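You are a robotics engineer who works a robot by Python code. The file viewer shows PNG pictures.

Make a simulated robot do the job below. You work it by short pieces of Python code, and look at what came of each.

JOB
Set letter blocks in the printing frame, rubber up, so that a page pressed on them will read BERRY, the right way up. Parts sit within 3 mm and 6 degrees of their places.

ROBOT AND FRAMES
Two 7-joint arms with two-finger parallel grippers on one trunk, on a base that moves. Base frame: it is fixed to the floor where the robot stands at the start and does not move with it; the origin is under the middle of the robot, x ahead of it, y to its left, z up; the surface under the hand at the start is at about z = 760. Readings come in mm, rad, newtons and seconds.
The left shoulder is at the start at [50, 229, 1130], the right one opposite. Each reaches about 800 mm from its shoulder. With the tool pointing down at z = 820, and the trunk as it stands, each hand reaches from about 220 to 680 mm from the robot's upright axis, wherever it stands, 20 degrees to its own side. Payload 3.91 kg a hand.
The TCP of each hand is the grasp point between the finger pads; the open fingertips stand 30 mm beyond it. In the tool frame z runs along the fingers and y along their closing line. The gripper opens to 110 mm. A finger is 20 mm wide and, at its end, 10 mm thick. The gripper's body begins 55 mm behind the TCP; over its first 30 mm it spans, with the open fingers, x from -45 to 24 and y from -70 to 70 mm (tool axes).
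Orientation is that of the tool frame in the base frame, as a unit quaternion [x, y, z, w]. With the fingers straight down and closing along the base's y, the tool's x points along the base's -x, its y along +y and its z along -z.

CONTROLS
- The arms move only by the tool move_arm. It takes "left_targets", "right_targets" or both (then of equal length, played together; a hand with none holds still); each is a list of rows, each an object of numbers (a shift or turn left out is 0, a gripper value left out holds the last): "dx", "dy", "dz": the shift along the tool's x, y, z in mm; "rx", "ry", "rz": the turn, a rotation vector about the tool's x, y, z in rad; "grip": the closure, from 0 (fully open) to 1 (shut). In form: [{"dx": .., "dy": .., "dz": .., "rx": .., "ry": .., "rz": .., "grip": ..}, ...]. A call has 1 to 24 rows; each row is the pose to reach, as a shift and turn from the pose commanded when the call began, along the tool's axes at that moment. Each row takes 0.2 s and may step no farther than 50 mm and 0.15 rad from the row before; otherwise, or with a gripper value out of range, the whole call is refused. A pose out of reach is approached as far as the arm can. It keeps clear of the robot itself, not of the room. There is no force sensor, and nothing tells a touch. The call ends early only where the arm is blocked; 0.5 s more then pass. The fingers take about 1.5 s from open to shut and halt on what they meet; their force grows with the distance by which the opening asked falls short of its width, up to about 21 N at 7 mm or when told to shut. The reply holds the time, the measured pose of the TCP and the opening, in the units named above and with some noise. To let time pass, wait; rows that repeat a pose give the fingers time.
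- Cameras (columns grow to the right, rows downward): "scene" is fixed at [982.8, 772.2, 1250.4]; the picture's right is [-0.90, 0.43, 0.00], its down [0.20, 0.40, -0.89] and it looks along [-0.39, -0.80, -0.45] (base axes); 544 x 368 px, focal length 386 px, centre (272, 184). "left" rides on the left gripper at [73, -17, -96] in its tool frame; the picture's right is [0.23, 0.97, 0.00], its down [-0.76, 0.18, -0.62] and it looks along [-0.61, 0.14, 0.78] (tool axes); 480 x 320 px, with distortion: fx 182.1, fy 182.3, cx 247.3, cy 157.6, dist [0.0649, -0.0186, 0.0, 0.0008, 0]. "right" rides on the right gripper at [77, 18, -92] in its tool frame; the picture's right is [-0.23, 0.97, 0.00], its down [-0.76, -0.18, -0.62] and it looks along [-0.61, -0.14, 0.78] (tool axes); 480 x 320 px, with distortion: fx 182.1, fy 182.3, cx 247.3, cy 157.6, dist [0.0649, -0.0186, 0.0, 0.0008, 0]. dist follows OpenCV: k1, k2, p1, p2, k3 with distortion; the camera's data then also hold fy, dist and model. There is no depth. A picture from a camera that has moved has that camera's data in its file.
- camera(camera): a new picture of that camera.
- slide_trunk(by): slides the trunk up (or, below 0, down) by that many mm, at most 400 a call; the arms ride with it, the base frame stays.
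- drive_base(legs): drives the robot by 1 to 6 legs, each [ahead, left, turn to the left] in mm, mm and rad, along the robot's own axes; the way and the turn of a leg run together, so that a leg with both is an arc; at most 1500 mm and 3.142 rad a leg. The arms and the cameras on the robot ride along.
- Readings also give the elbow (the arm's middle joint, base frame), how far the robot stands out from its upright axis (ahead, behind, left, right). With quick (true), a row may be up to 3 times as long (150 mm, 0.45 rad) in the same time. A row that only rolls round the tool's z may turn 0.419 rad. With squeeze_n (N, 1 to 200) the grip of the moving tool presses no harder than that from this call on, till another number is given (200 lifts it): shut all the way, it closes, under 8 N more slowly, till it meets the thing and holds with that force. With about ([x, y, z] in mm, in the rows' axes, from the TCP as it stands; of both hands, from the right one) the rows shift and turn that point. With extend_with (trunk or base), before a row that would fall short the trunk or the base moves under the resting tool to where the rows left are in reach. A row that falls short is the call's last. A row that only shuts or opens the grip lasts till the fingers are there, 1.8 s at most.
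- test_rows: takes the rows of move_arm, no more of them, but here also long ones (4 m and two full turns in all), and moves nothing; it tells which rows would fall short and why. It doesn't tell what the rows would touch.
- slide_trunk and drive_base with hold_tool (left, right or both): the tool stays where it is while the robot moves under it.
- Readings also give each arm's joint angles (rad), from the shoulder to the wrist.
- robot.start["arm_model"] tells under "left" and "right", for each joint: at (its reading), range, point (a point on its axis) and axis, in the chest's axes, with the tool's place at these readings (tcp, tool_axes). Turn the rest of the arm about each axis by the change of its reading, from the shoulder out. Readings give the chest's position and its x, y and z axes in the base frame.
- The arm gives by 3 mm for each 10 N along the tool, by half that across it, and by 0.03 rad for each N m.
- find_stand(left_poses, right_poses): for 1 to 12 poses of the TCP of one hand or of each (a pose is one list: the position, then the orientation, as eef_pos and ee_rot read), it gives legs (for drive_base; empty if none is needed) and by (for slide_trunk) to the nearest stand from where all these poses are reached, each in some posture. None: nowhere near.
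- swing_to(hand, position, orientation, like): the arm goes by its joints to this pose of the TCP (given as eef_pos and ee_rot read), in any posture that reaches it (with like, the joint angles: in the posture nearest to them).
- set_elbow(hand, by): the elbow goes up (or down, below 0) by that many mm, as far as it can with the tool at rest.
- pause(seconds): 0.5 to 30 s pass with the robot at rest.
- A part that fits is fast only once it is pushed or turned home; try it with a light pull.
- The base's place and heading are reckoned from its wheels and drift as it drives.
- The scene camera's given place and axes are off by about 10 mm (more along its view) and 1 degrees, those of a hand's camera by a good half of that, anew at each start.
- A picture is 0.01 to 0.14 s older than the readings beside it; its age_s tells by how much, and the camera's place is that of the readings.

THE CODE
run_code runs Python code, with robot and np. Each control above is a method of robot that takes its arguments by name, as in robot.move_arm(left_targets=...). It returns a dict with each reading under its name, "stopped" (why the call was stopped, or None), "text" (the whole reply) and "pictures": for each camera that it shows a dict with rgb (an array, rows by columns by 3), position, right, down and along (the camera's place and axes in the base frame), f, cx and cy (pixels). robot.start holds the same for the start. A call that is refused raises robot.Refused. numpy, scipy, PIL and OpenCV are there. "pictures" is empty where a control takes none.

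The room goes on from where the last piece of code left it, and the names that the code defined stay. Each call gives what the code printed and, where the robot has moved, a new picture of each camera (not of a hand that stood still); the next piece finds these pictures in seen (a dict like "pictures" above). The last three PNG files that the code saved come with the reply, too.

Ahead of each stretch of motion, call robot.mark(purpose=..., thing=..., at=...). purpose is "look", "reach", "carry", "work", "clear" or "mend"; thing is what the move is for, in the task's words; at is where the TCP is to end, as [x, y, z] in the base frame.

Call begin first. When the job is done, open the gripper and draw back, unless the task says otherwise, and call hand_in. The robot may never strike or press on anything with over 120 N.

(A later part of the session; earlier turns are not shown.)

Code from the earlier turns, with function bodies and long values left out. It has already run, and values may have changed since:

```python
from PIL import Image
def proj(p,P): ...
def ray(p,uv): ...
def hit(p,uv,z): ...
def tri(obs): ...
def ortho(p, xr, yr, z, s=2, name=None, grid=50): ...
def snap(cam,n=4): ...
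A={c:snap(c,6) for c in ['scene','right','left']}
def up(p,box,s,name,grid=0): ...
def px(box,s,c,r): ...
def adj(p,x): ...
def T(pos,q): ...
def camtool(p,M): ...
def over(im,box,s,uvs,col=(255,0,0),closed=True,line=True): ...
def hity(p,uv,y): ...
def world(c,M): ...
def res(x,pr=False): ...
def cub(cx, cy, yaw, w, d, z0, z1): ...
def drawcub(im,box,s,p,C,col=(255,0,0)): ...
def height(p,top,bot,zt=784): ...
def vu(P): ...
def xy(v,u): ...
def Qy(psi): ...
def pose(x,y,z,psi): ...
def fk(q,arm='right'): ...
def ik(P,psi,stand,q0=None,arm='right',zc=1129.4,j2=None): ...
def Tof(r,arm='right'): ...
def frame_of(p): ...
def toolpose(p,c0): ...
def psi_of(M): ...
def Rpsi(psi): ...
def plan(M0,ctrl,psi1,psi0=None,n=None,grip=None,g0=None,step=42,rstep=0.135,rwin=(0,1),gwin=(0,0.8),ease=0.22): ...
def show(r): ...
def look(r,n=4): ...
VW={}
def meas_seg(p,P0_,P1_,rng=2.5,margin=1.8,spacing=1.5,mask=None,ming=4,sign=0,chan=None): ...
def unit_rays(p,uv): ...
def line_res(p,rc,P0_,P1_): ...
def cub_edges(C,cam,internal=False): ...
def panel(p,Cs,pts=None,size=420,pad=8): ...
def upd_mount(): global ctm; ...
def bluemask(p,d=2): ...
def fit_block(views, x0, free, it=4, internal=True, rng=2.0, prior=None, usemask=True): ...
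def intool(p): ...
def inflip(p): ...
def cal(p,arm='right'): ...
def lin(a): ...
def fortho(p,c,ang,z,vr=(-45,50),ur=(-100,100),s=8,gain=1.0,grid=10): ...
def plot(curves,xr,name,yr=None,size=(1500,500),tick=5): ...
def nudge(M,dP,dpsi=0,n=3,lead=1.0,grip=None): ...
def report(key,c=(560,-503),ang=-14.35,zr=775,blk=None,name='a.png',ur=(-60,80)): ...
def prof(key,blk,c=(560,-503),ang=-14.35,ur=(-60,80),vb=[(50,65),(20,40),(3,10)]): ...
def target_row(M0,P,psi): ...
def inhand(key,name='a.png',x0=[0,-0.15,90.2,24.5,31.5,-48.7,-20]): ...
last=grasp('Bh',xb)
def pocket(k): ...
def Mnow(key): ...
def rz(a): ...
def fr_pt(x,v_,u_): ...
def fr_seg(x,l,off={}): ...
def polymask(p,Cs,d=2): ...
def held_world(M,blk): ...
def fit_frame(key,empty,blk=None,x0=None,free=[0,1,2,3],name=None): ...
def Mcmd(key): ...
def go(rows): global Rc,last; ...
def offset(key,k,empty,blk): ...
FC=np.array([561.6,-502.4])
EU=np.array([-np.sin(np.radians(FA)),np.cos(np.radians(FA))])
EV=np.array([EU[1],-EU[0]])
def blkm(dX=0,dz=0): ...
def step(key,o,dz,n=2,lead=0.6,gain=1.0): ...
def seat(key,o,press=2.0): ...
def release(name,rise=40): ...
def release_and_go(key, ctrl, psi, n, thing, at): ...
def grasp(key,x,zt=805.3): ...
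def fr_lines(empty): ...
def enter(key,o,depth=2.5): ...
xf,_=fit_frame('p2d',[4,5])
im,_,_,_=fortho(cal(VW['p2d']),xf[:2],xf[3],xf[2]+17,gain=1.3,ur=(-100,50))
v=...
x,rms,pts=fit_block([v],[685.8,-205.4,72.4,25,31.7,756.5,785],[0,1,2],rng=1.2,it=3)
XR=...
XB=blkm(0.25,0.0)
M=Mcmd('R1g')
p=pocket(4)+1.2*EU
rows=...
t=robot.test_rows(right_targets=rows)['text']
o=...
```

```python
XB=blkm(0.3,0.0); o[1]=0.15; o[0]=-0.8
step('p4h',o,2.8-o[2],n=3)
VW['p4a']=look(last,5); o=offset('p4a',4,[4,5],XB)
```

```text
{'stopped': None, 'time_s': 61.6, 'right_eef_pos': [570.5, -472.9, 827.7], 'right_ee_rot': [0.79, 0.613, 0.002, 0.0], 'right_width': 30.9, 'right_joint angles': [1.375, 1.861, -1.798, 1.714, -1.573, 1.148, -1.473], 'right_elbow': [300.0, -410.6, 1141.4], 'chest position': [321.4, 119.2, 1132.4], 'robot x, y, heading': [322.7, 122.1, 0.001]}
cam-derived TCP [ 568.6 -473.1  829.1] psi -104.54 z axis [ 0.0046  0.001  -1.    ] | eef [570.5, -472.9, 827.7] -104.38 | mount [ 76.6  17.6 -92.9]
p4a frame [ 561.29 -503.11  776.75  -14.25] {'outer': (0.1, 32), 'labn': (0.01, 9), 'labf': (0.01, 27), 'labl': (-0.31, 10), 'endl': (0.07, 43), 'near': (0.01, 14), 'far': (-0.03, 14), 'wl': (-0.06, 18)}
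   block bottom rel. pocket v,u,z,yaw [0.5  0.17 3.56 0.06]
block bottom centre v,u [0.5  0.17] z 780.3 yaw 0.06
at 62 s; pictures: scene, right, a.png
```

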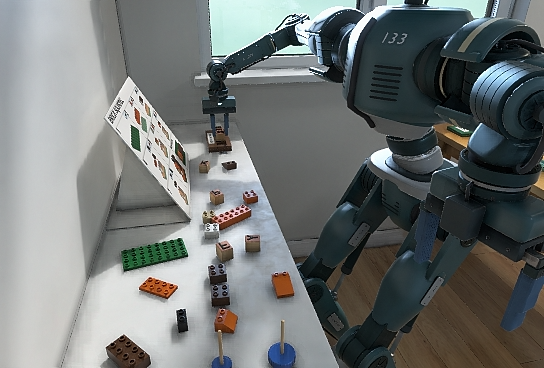

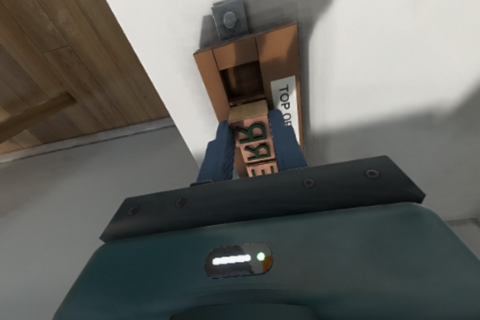

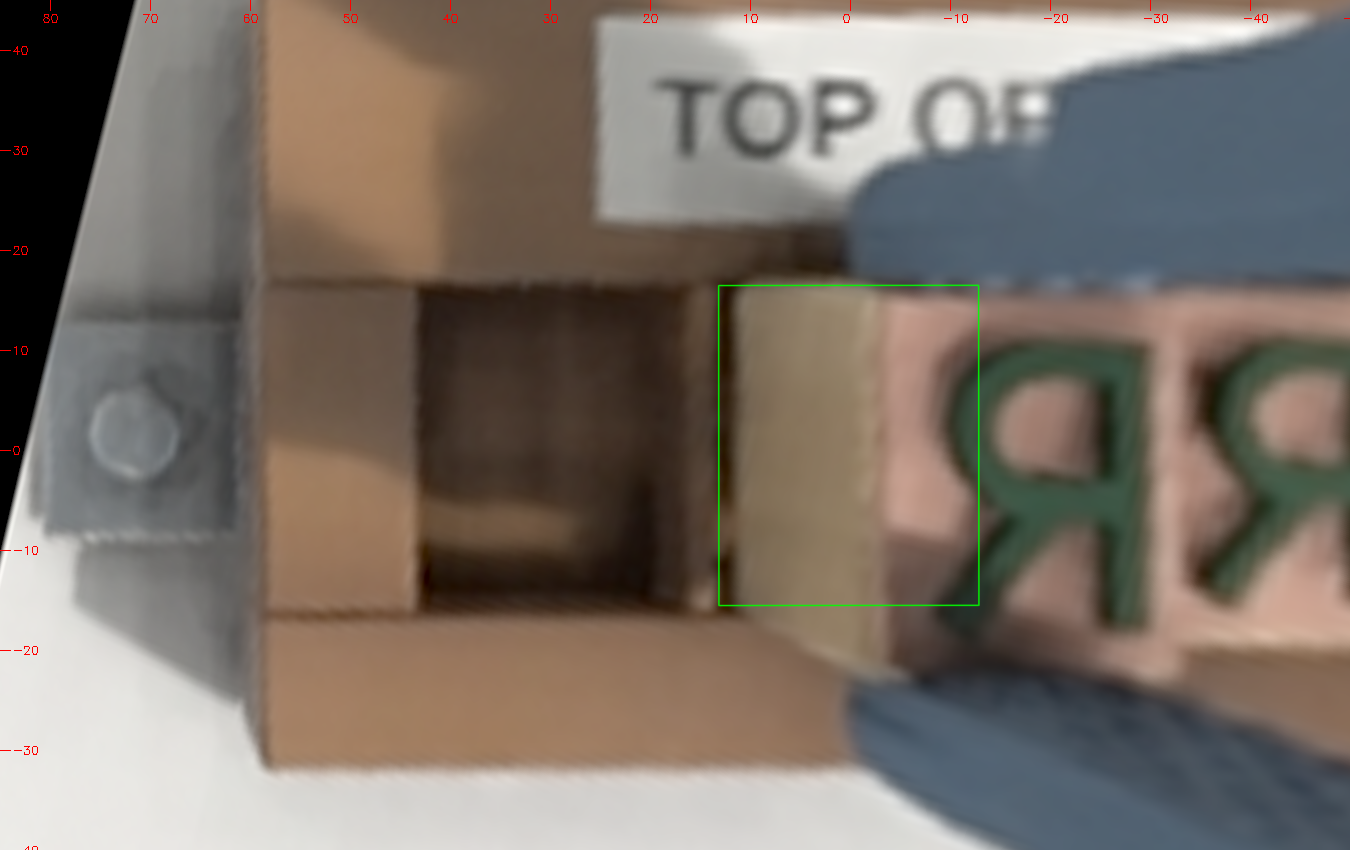

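```python
o[0]+=0.1; o[1]+=0.1
enter('p4a',o,3.0)
VW['p4b']=look(last,4); o=offset('p4b',4,[4,5],XB)
if o[2]<-1.8:
    seat('p4b',o); VW['p4c']=look(last,4); o=offset('p4c',4,[4,5],XB)
```

```text
{'stopped': None, 'time_s': 62.4, 'right_eef_pos': [569.1, -473.3, 821.0], 'right_ee_rot': [0.79, 0.613, 0.002, 0.001], 'right_width': 30.9, 'right_joint angles': [1.367, 1.852, -1.815, 1.705, -1.569, 1.124, -1.475], 'right_elbow': [302.3, -412.1, 1138.7], 'chest position': [321.4, 119.2, 1132.4], 'robot x, y, heading': [322.7, 122.1, 0.001]}
cam-derived TCP [ 568.3 -473.3  821.3] psi -104.6 z axis [ 0.0034 -0.0008 -1.    ] | eef [569.1, -473.3, 821.0] -104.38 | mount [ 77.2  18.9 -91.7]
p4b frame [ 561.34 -503.15  775.69  -14.25] {'outer': (0.02, 30), 'labn': (0.09, 8), 'labf': (-0.08, 28), 'labl': (-0.26, 10), 'endl': (0.07, 45), 'near': (0.01, 14), 'far': (0.01, 14), 'wl': (0.02, 18)}
   block bottom rel. pocket v,u,z,yaw [ 0.17 -0.09 -3.2  -0.01]
block bottom centre v,u [ 0.17 -0.09] z 772.5 yaw -0.01
{'stopped': None, 'time_s': 63.1, 'right_eef_pos': [569.2, -472.7, 816.0], 'right_ee_rot': [0.79, 0.613, 0.001, 0.001], 'right_width': 30.9, 'right_joint angles': [1.358, 1.838, -1.829, 1.695, -1.571, 1.103, -1.471], 'right_elbow': [308.4, -413.2, 1139.6], 'chest position': [321.2, 120.0, 1130.5], 'robot x, y, heading': [322.6, 122.1, 0.001]}
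cam-derived TCP [ 568.1 -472.6  815.1] psi -104.39 z axis [ 0.0041 -0.0039 -1.    ] | eef [569.2, -472.7, 816.0] -104.38 | mount [ 77.4  18.  -90.4]
p4c frame [ 560.99 -502.61  775.67  -14.07] {'outer': (0.09, 28), 'labn': (0.01, 7), 'labf': (-0.07, 27), 'labl': (-0.31, 11), 'endl': (0.07, 44), 'near': (0.01, 14), 'far': (0.01, 14), 'wl': (0.0, 19)}
   block bottom rel. pocket v,u,z,yaw [ 0.36 -0.08 -9.39  0.02]
block bottom centre v,u [ 0.36 -0.08] z 766.3 yaw 0.02
at 63 s; pictures: scene, right, a.png
```

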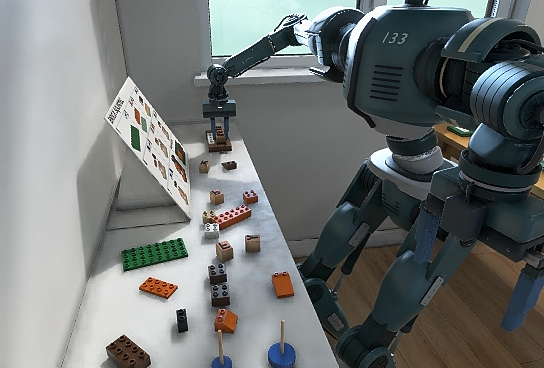

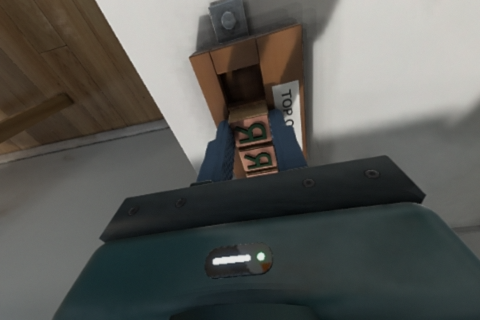

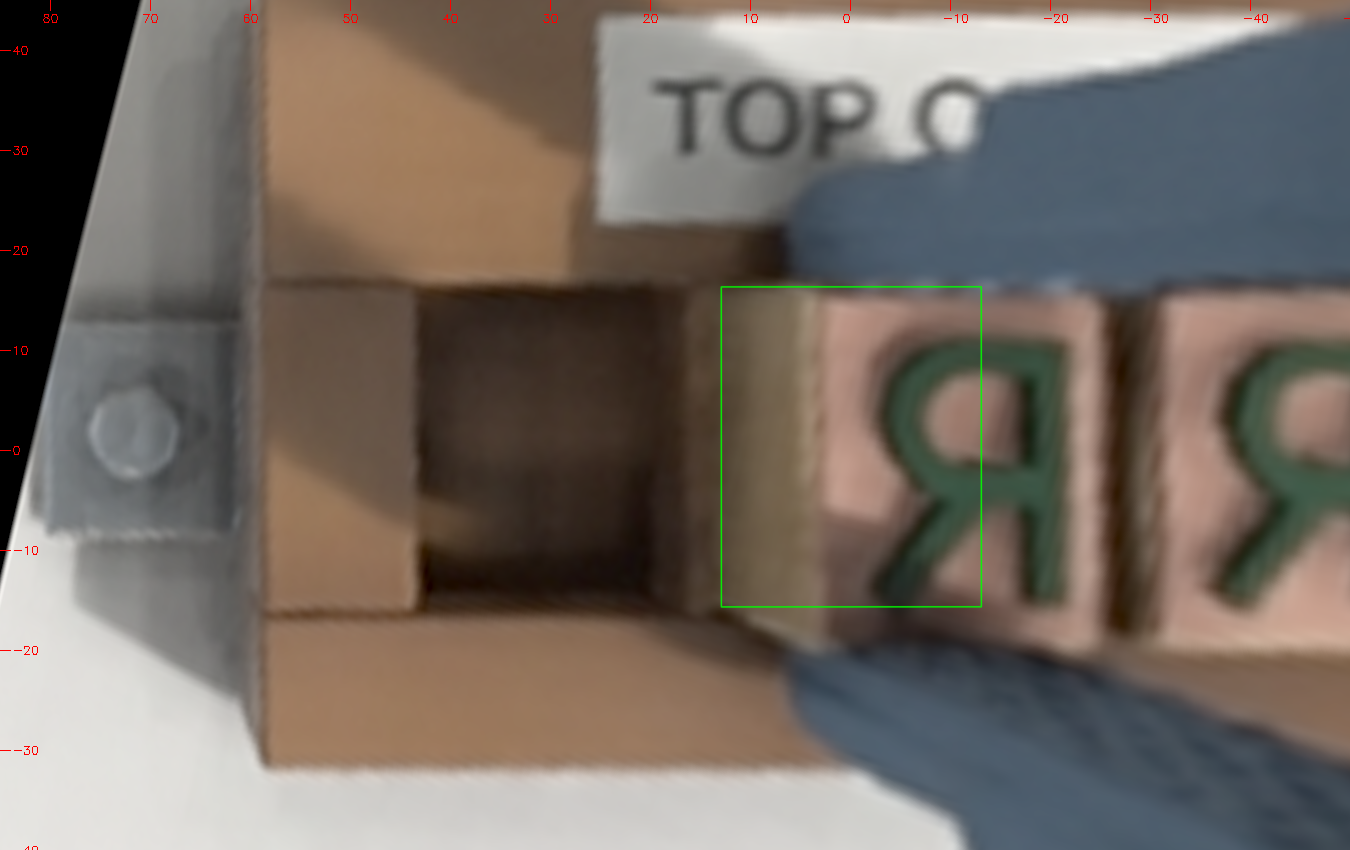

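```python
p=pocket(4)
robot.mark(purpose='clear',thing='letter block R in the fourth pocket',at=[float(p[0]),float(p[1]),855])
release('p4c',42); VW['p4d']=look(last,4)
xf,_=fit_frame('p4d',[5]); im,_,_,_=fortho(cal(VW['p4d']),xf[:2],xf[3],xf[2]+17,gain=1.3,ur=(-90,100)); Image.fromarray(im).save('c.png')
M=Mcmd('p4d'); x=[714.5,134.5]
rows,W=plan(M,[(M[0,3]+12,M[1,3]+50,885),(702,85,888),(x[0],x[1],859)],-112.3,ease=0.18,step=45,grip=0.58,g0=0.6); print(len(rows))
t=robot.test_rows(right_targets=rows)['text']; print(t)
if t.startswith('every'):
    robot.mark(purpose='reach',thing='letter block Y',at=[714,135,805])
    go(rows); VW['Yh']=look(last,5); upd_mount()
    v=cal(VW['Yh']); ortho(v,(660,790),(60,210),785,7,'a.png',grid=20)
```

```text
{'stopped': None, 'time_s': 64.6, 'right_eef_pos': [567.9, -474.1, 855.0], 'right_ee_rot': [0.79, 0.613, 0.001, 0.001], 'right_width': 43.9, 'right_joint angles': [1.398, 1.897, -1.726, 1.745, -1.571, 1.243, -1.477], 'right_elbow': [291.7, -407.1, 1141.6], 'chest position': [321.2, 120.0, 1128.6], 'robot x, y, heading': [322.7, 122.1, 0.001]}
cam-derived TCP [ 567.3 -473.6  855.5] psi -104.45 z axis [ 0.003  -0.0025 -1.    ] | eef [567.9, -474.1, 855.0] -104.38 | mount [ 77.7  18.6 -91.9]
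p4d frame [ 561.13 -503.45  776.41  -14.18] {'outer': (0.02, 66), 'labn': (0.01, 19), 'labf': (0.01, 19), 'labl': (-0.26, 9), 'endl': (0.01, 43), 'near': (0.01, 12), 'far': (0.01, 13), 'wl': (0.01, 15)}
17
every row is in reach
{'stopped': None, 'time_s': 68.4, 'right_eef_pos': [714.2, 136.3, 857.7], 'right_ee_rot': [0.831, 0.557, 0.0, 0.004], 'right_width': 45.2, 'right_joint angles': [1.403, 0.225, -1.641, 1.716, -1.754, 1.494, 0.323], 'right_elbow': [674.3, -159.4, 1077.6], 'chest position': [320.9, 120.6, 1128.6], 'robot x, y, heading': [322.7, 122.1, 0.001]}
cam-derived TCP [713.5 136.7 857.8] psi -112.52 z axis [ 0.0049 -0.0068 -1.    ] | eef [714.2, 136.3, 857.7] -112.33 | mount [ 77.3  18.7 -91.7]
at 68 s; pictures: scene, right, c.png, a.png
```

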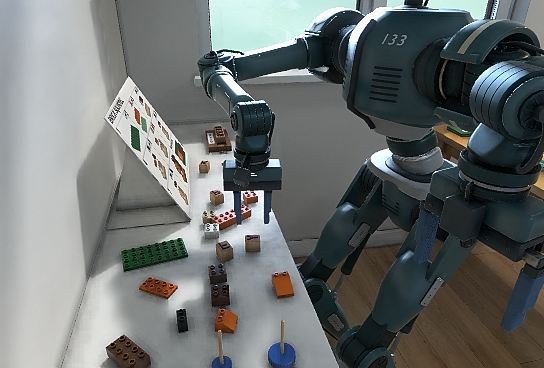

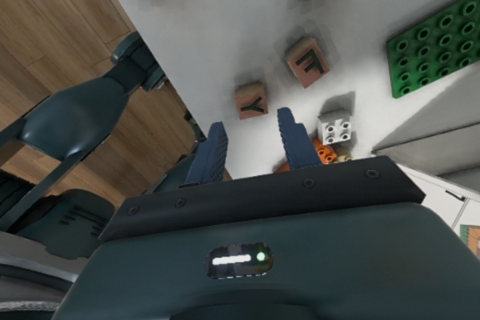

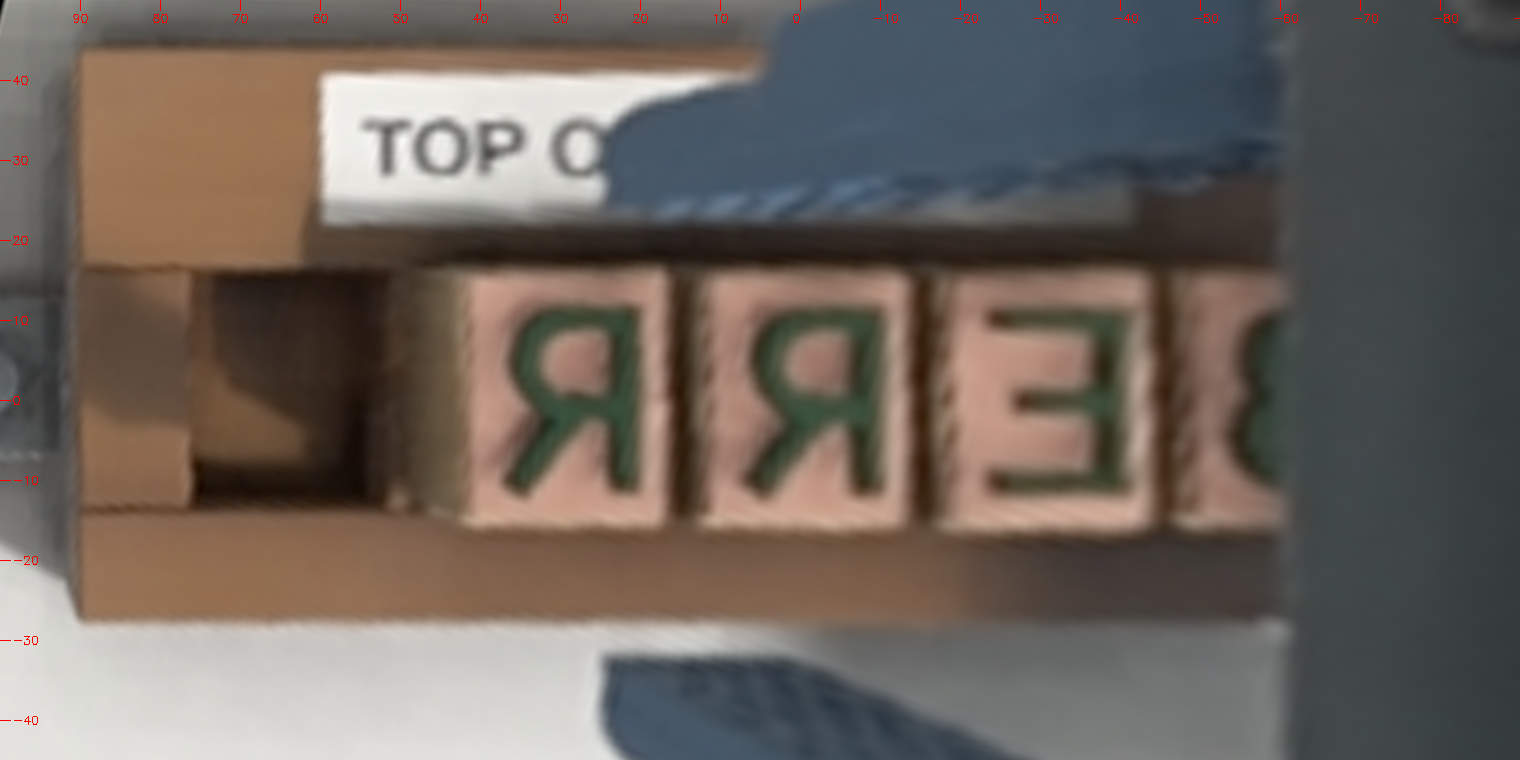

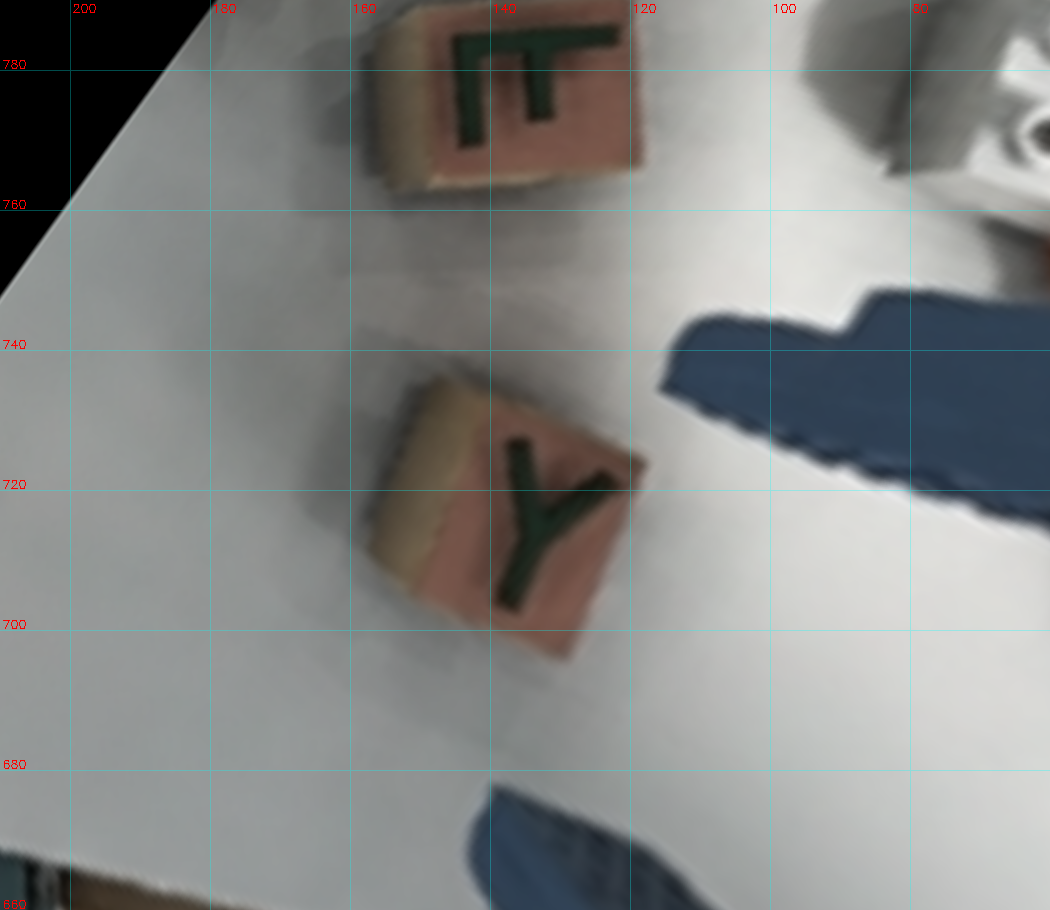

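```python
x,rms,pts=fit_block([v],[714.6,134.8,-22,25,31.7,756.5,785],[0,1,2],rng=1.2,it=3); print(x.round(2),rms)
x[2]=(x[2]-22.2)/2
if rms<0.7 and abs(x[2]+22)<2 and np.hypot(x[0]-714.6,x[1]-134.8)<1.2:
    grasp('Yh',x); VW['Yg']=look(last,5); XY=inhand('Yg')
```

```text
[714.75 134.27 -21.66  25.    31.7  756.5  785.  ] 0.48856443069560035
{'dx': -1.8019, 'dy': 0.9277, 'dz': 52.4593, 'rx': -0.0, 'ry': 0.0, 'rz': -0.0092}
{'stopped': None, 'time_s': 70.3, 'right_eef_pos': [716.9, 132.6, 806.5], 'right_ee_rot': [0.829, 0.56, 0.0, 0.003], 'right_width': 30.9, 'right_joint angles': [1.319, 0.223, -1.709, 1.663, -1.841, 1.408, 0.29], 'right_elbow': [667.3, -157.3, 1048.8], 'chest position': [321.0, 120.4, 1128.6], 'robot x, y, heading': [322.7, 122.1, 0.001]}
cam-derived TCP [713.7 134.1 806.3] psi -112.0 z axis [ 0.0077 -0.0048 -1.    ] | eef [716.9, 132.6, 806.5] -111.92 | mount [ 77.3  15.6 -91.6]
in hand [ -0.52  -0.38  89.74  23.67  31.5  -48.46 -20.  ] 0.4197295246745476
at 70 s; pictures: scene, right, a.png
```

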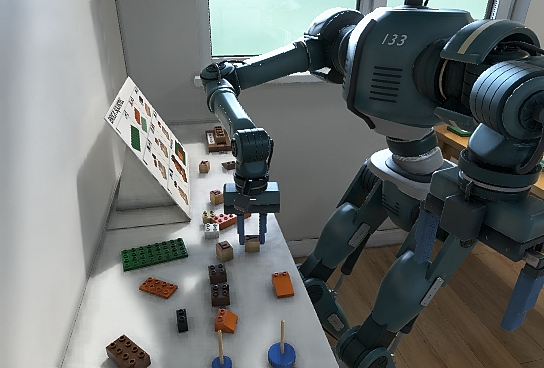

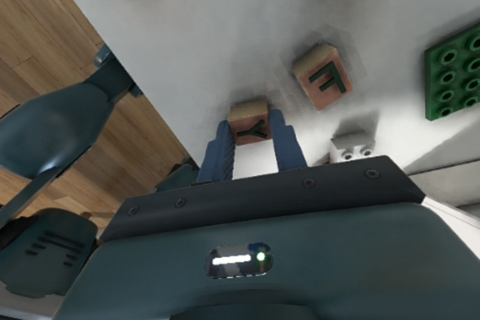

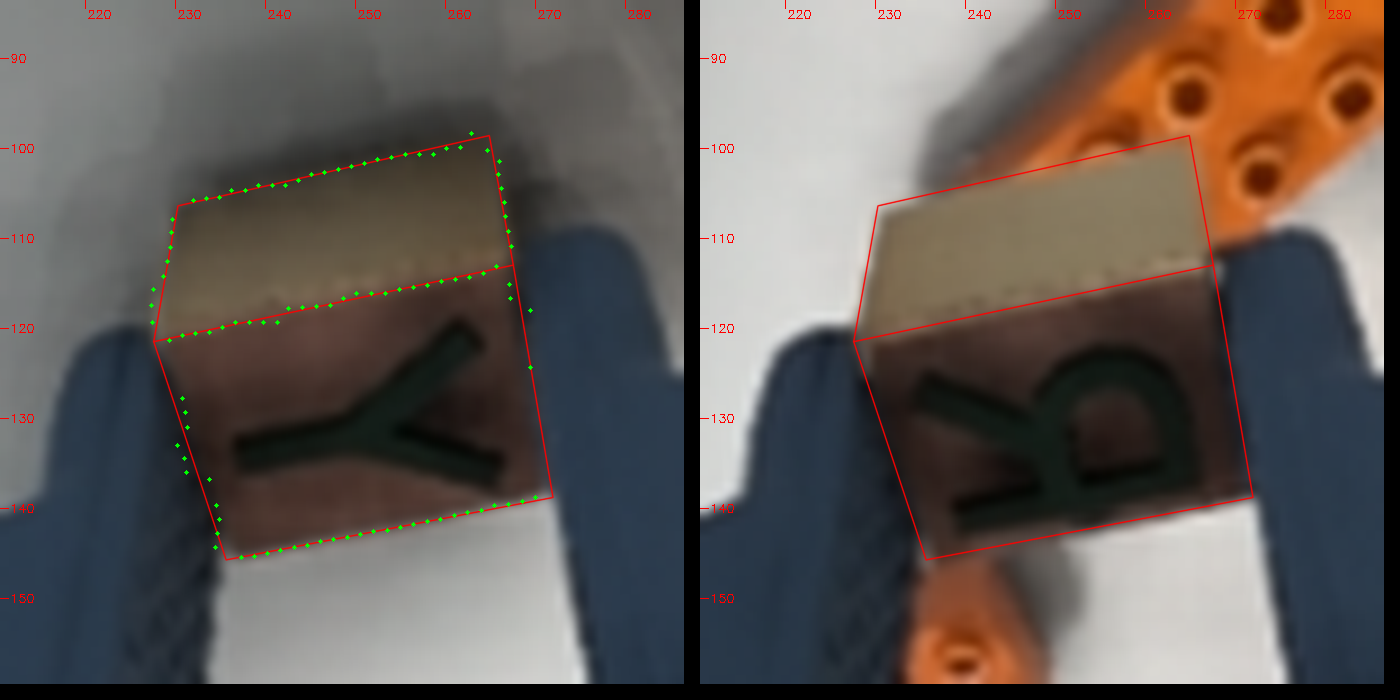

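```python
XB=blkm(-0.4,-0.2)
M=Mcmd('Yg'); p=pocket(5)+0.8*EU+0.3*EV
rows,W=plan(M,[(M[0,3],M[1,3],880),(698,70,888),(p[0]+15,p[1]+60,888),(p[0],p[1],882),(p[0],p[1],845)],-104.6,ease=0.18,step=45,rwin=(0.08,0.95))
print(len(rows))
t=robot.test_rows(right_targets=rows)['text']; print(t)
if t.startswith('every'):
    robot.mark(purpose='carry',thing='letter block Y to the fifth (leftmost) pocket of the printing frame',at=[float(p[0]),float(p[1]),814])
    go(rows); VW['p5h']=look(last,5); upd_mount()
    _=inhand('p5h','b.png',x0=XY); o=offset('p5h',5,[5],XB)
```

```text
18
every row is in reach
{'stopped': None, 'time_s': 74.4, 'right_eef_pos': [577.5, -442.1, 844.2], 'right_ee_rot': [0.79, 0.613, 0.001, 0.002], 'right_width': 30.9, 'right_joint angles': [1.417, 1.874, -1.782, 1.829, -1.62, 1.211, -1.361], 'right_elbow': [298.5, -410.8, 1140.1], 'chest position': [321.0, 120.3, 1132.5], 'robot x, y, heading': [322.7, 122.1, 0.001]}
cam-derived TCP [ 576.3 -441.4  845.6] psi -104.34 z axis [ 0.0043 -0.001  -1.    ] | eef [577.5, -442.1, 844.2] -104.38 | mount [ 77.5  18.  -93.1]
in hand [ -0.29  -0.9   90.15  23.72  31.5  -50.15 -20.  ] 0.3904288675569709
p5h frame [ 561.38 -502.32  777.48  -14.28] {'outer': (0.02, 27), 'labf': (0.02, 10), 'labl': (-0.1, 7), 'endl': (0.02, 31), 'wl': (0.02, 12)}
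   block bottom rel. pocket v,u,z,yaw [ 0.36  2.59 19.11  0.29]
block bottom centre v,u [0.36 2.59] z 796.6 yaw 0.29
at 74 s; pictures: scene, right, b.png, a.png
```

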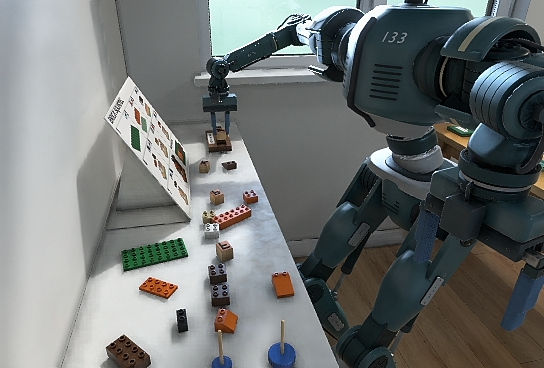

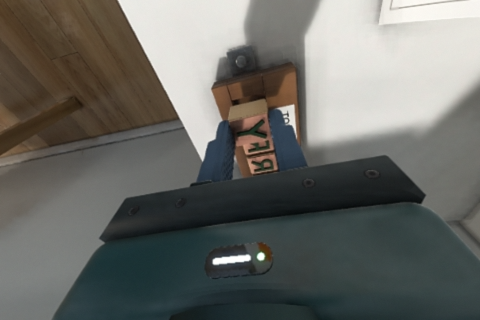

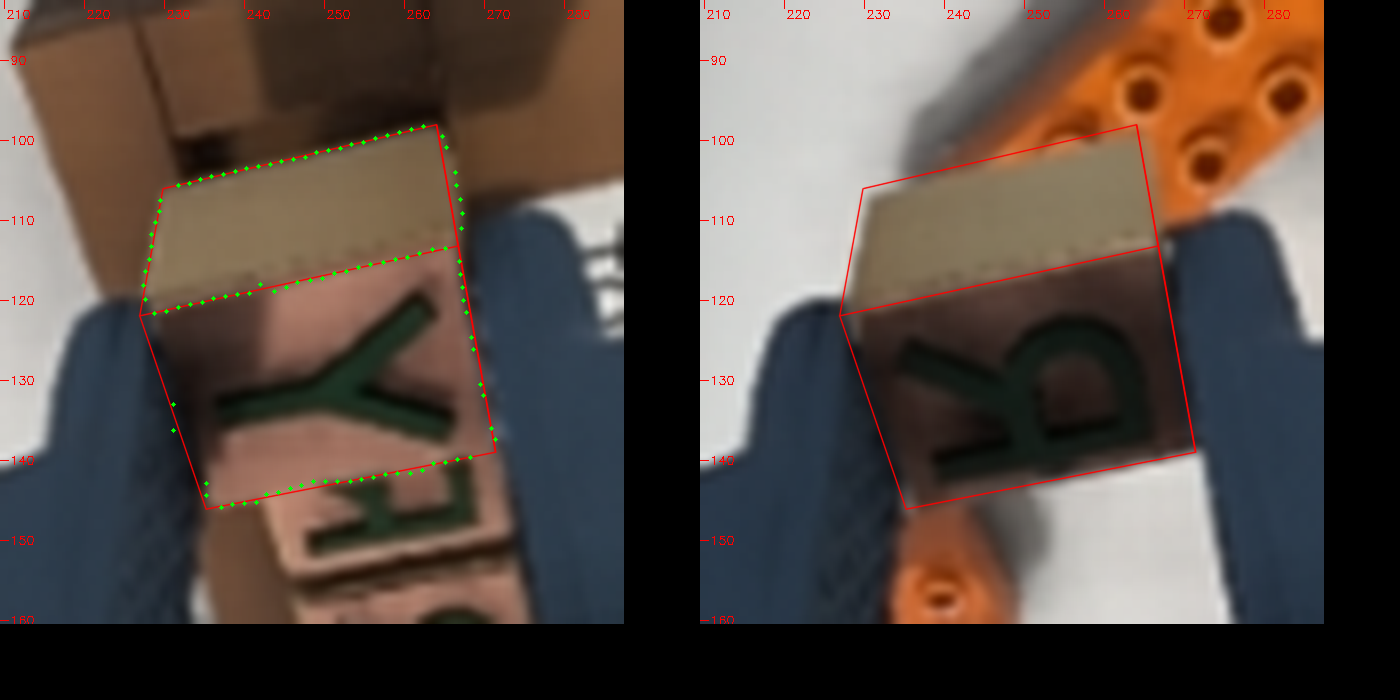

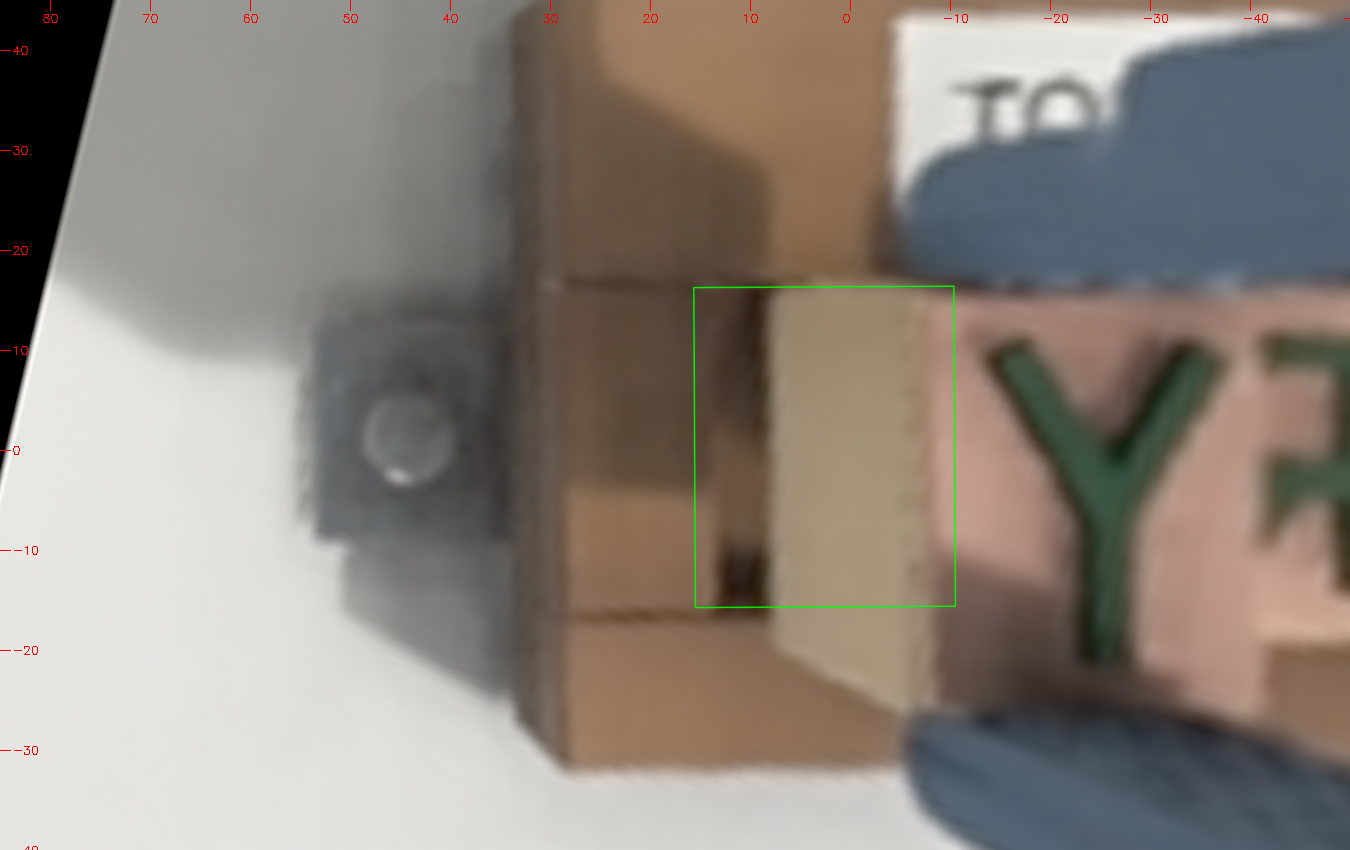

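```python
XB=blkm(-0.55,-0.1); o[1]=2.75; o[0]=0.3
step('p5h',o,3.0-o[2],n=3)
VW['p5a']=look(last,5); o=offset('p5a',5,[5],XB)
```

```text
{'stopped': None, 'time_s': 75.4, 'right_eef_pos': [575.1, -445.7, 829.3], 'right_ee_rot': [0.79, 0.613, 0.001, 0.002], 'right_width': 30.9, 'right_joint angles': [1.396, 1.855, -1.819, 1.801, -1.62, 1.154, -1.37], 'right_elbow': [300.1, -411.0, 1141.7], 'chest position': [321.1, 120.3, 1132.5], 'robot x, y, heading': [322.7, 122.1, 0.001]}
cam-derived TCP [ 573.6 -444.4  828.5] psi -104.49 z axis [ 0.0038 -0.0022 -1.    ] | eef [575.1, -445.7, 829.3] -104.38 | mount [ 78.1  17.7 -90.7]
p5a frame [ 560.88 -499.52  776.18  -14.21] {'outer': (0.02, 19), 'labf': (-0.0, 14), 'labl': (-0.98, 4), 'endl': (0.01, 44), 'wl': (-0.43, 3)}
   block bottom rel. pocket v,u,z,yaw [-0.3  -3.51  3.31  0.08]
block bottom centre v,u [-0.31 -3.51] z 779.5 yaw 0.08
at 75 s; pictures: scene, right, a.png
```

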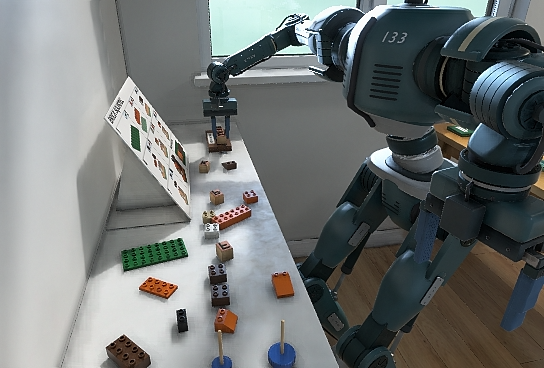

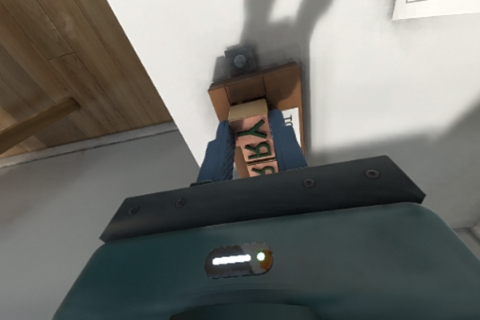

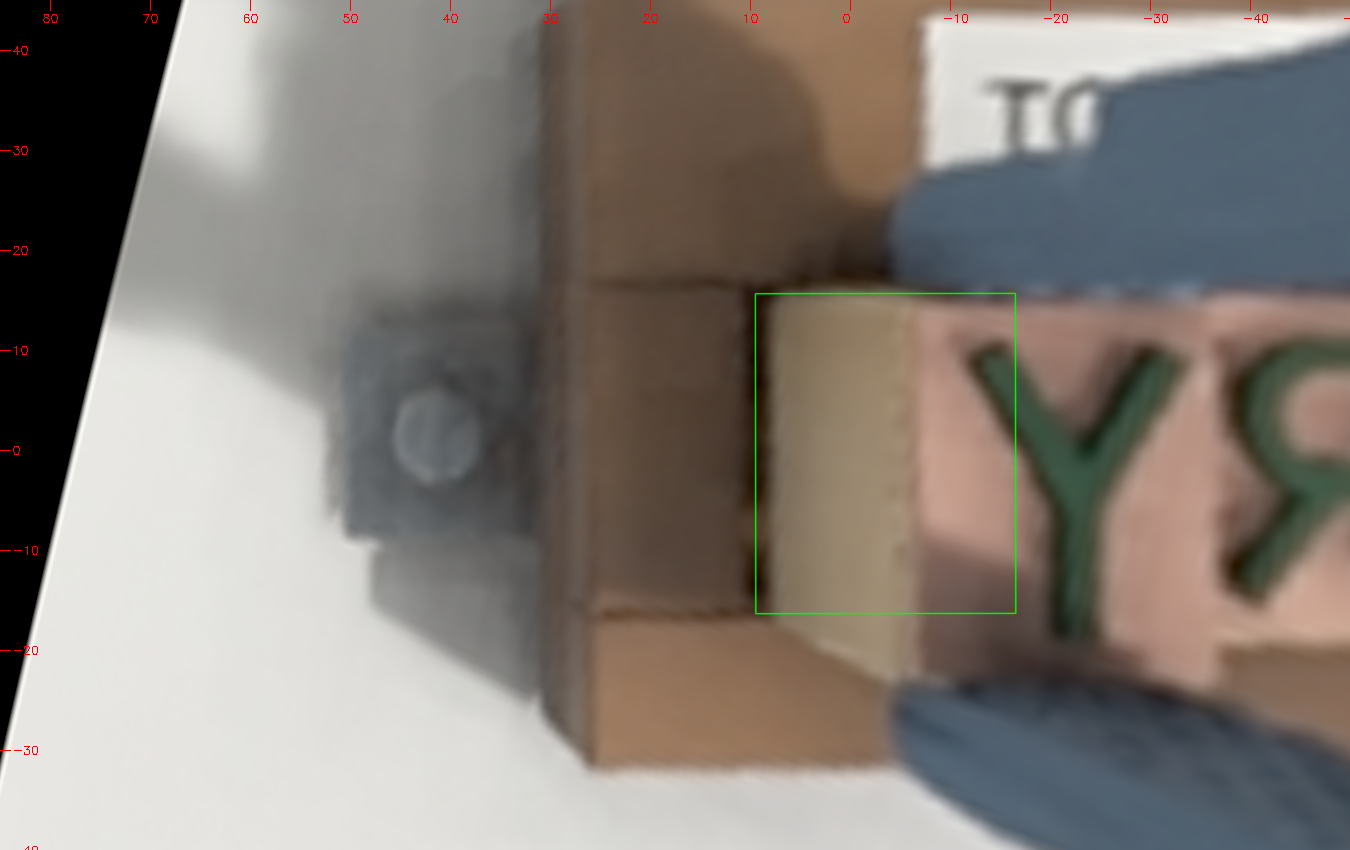

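```python
_fl2=fr_lines
def fr_lines(empty): return [l for l in _fl2(empty) if l[4]!='endl']
FC_old=FC.copy(); FC=np.array([560.5,-502.4])
o=offset('p5a',5,[5],XB)
```

```text
p5a frame [ 560.04 -502.46  776.11  -14.31] {'outer': (-0.03, 18), 'labf': (0.01, 13), 'labl': (0.0, 6)}
   block bottom rel. pocket v,u,z,yaw [-0.31 -0.45  3.38  0.18]
block bottom centre v,u [-0.31 -0.45] z 779.5 yaw 0.18
at 75 s; pictures: a.png
```

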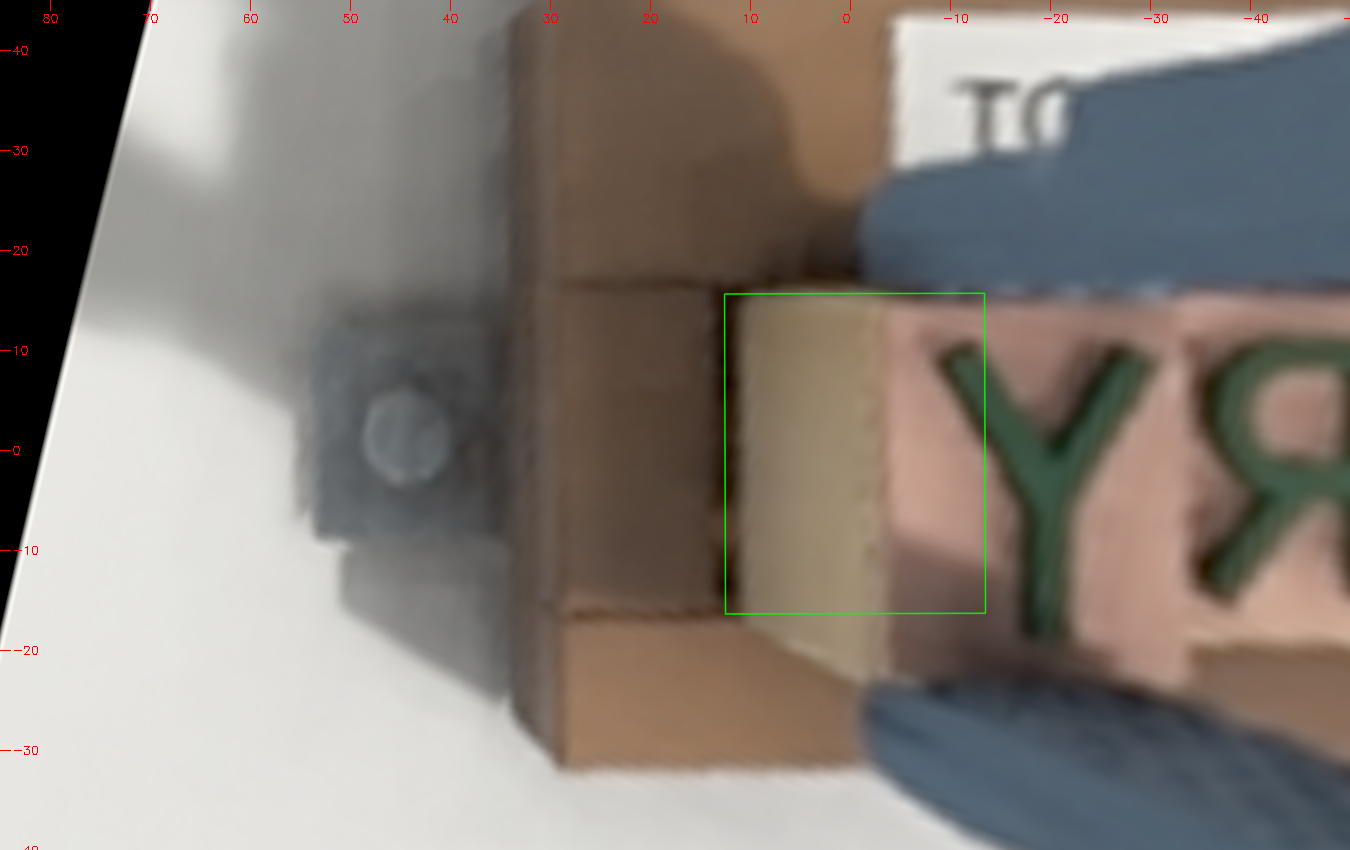

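```python
o[0]=-0.15; o[1]=-0.45
enter('p5a',o,3.0)
VW['p5b']=look(last,4); o=offset('p5b',5,[5],XB)
if o[2]<-1.8 and abs(o[0])<1.2 and abs(o[1])<1.2:
    seat('p5b',o); VW['p5c']=look(last,4); o=offset('p5c',5,[5],XB)
```

```text
{'stopped': None, 'time_s': 76.2, 'right_eef_pos': [576.8, -445.2, 821.7], 'right_ee_rot': [0.79, 0.613, 0.002, 0.001], 'right_width': 30.9, 'right_joint angles': [1.389, 1.845, -1.833, 1.794, -1.621, 1.131, -1.368], 'right_elbow': [305.9, -413.2, 1141.2], 'chest position': [321.1, 120.3, 1132.5], 'robot x, y, heading': [322.7, 122.1, 0.001]}
cam-derived TCP [ 574.7 -444.4  821.7] psi -104.48 z axis [ 0.0046 -0.0012 -1.    ] | eef [576.8, -445.2, 821.7] -104.38 | mount [ 77.7  17.1 -91.4]
p5b frame [ 560.22 -502.99  775.04  -14.38] {'outer': (0.01, 18), 'labf': (-0.0, 11), 'labl': (0.0, 5)}
   block bottom rel. pocket v,u,z,yaw [ 0.37  0.43 -2.35  0.26]
block bottom centre v,u [0.37 0.43] z 772.7 yaw 0.26
{'stopped': None, 'time_s': 76.9, 'right_eef_pos': [576.2, -446.5, 815.2], 'right_ee_rot': [0.79, 0.613, 0.002, 0.002], 'right_width': 30.9, 'right_joint angles': [1.379, 1.834, -1.848, 1.782, -1.62, 1.105, -1.368], 'right_elbow': [308.2, -414.0, 1138.2], 'chest position': [320.6, 121.3, 1132.8], 'robot x, y, heading': [322.7, 122.1, 0.001]}
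cam-derived TCP [ 575.1 -444.9  815.6] psi -104.41 z axis [ 0.0074 -0.002  -1.    ] | eef [576.2, -446.5, 815.2] -104.38 | mount [ 78.6  17.7 -91.9]
p5c frame [ 561.   -503.11  776.38  -14.4 ] {'outer': (0.01, 13), 'labf': (0.03, 11), 'labl': (0.05, 6)}
   block bottom rel. pocket v,u,z,yaw [ 0.27 -0.04 -9.74  0.35]
block bottom centre v,u [ 0.27 -0.04] z 766.6 yaw 0.35
at 77 s; pictures: scene, right, a.png
```

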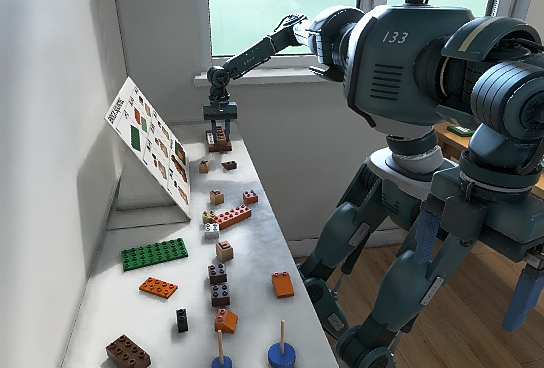

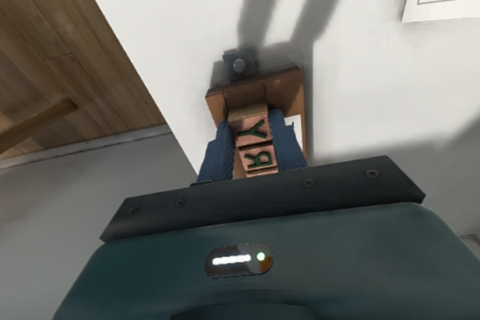

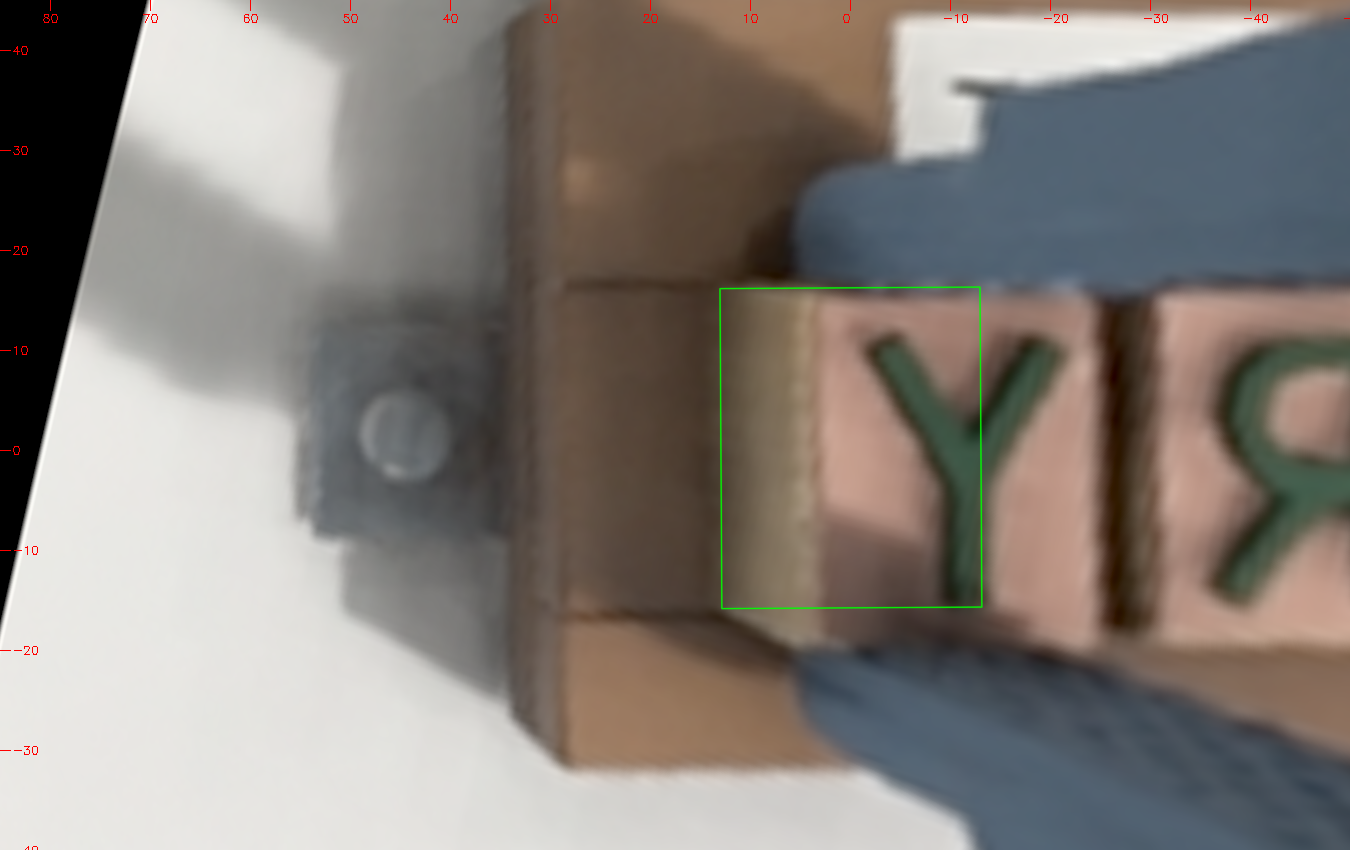

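```python
robot.mark(purpose='clear',thing='letter block Y in the fifth pocket',at=[574,-445,950])
rows=[{'dz':-2.0},{'dz':-2.0,'grip':0.6},{'dz':-14,'grip':0.58},{'dz':-40,'grip':0.46},{'dz':-72,'grip':0.32},{'dz':-102,'grip':0.18},{'dz':-124,'grip':0.06},{'dz':-136,'grip':0.0}]
go(rows); VW['end']=look(last,6); upd_mount()
xf,_=fit_frame('end',[]); v=cal(VW['end'])
im,_,_,_=fortho(v,xf[:2],xf[3],xf[2]+17,gain=1.2,ur=(-95,105),vr=(-45,55),s=7)
im2,_,_,_=fortho(v,xf[:2],xf[3],xf[2]+17,gain=1.2,ur=(-95,105),vr=(-45,55),s=7,grid=0)
Image.fromarray(np.vstack([im,im2[:,::-1]])).save('a.png')
s_end=snap('scene',4)
a=up(A['scene'],(90,110,320,368),3,None); b=up(s_end,(90,110,320,368),3,None); Image.fromarray(np.hstack([a,b])).save('b.png')
up(s_end,(195,115,245,165),14,'c.png')
```

```text
{'stopped': None, 'time_s': 79.3, 'right_eef_pos': [575.1, -446.4, 947.4], 'right_ee_rot': [0.79, 0.613, 0.001, 0.002], 'right_width': 110.0, 'right_joint angles': [1.477, 1.944, -1.484, 1.873, -1.539, 1.555, -1.391], 'right_elbow': [276.2, -408.4, 1138.7], 'chest position': [321.2, 119.4, 1130.2], 'robot x, y, heading': [322.7, 122.1, 0.001]}
cam-derived TCP [ 574.3 -446.6  949.1] psi -104.42 z axis [ 0.0088 -0.0044 -1.    ] | eef [575.1, -446.4, 947.4] -104.38 | mount [ 77.   18.2 -93.3]
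end frame [ 561.81 -503.78  776.62  -14.27] {'outer': (0.02, 49), 'labn': (0.51, 24), 'labf': (-0.14, 31), 'labl': (0.14, 6), 'labr': (-0.21, 5), 'endr': (0.0, 7)}
at 79 s; pictures: scene, right, a.png, b.png, c.png
```

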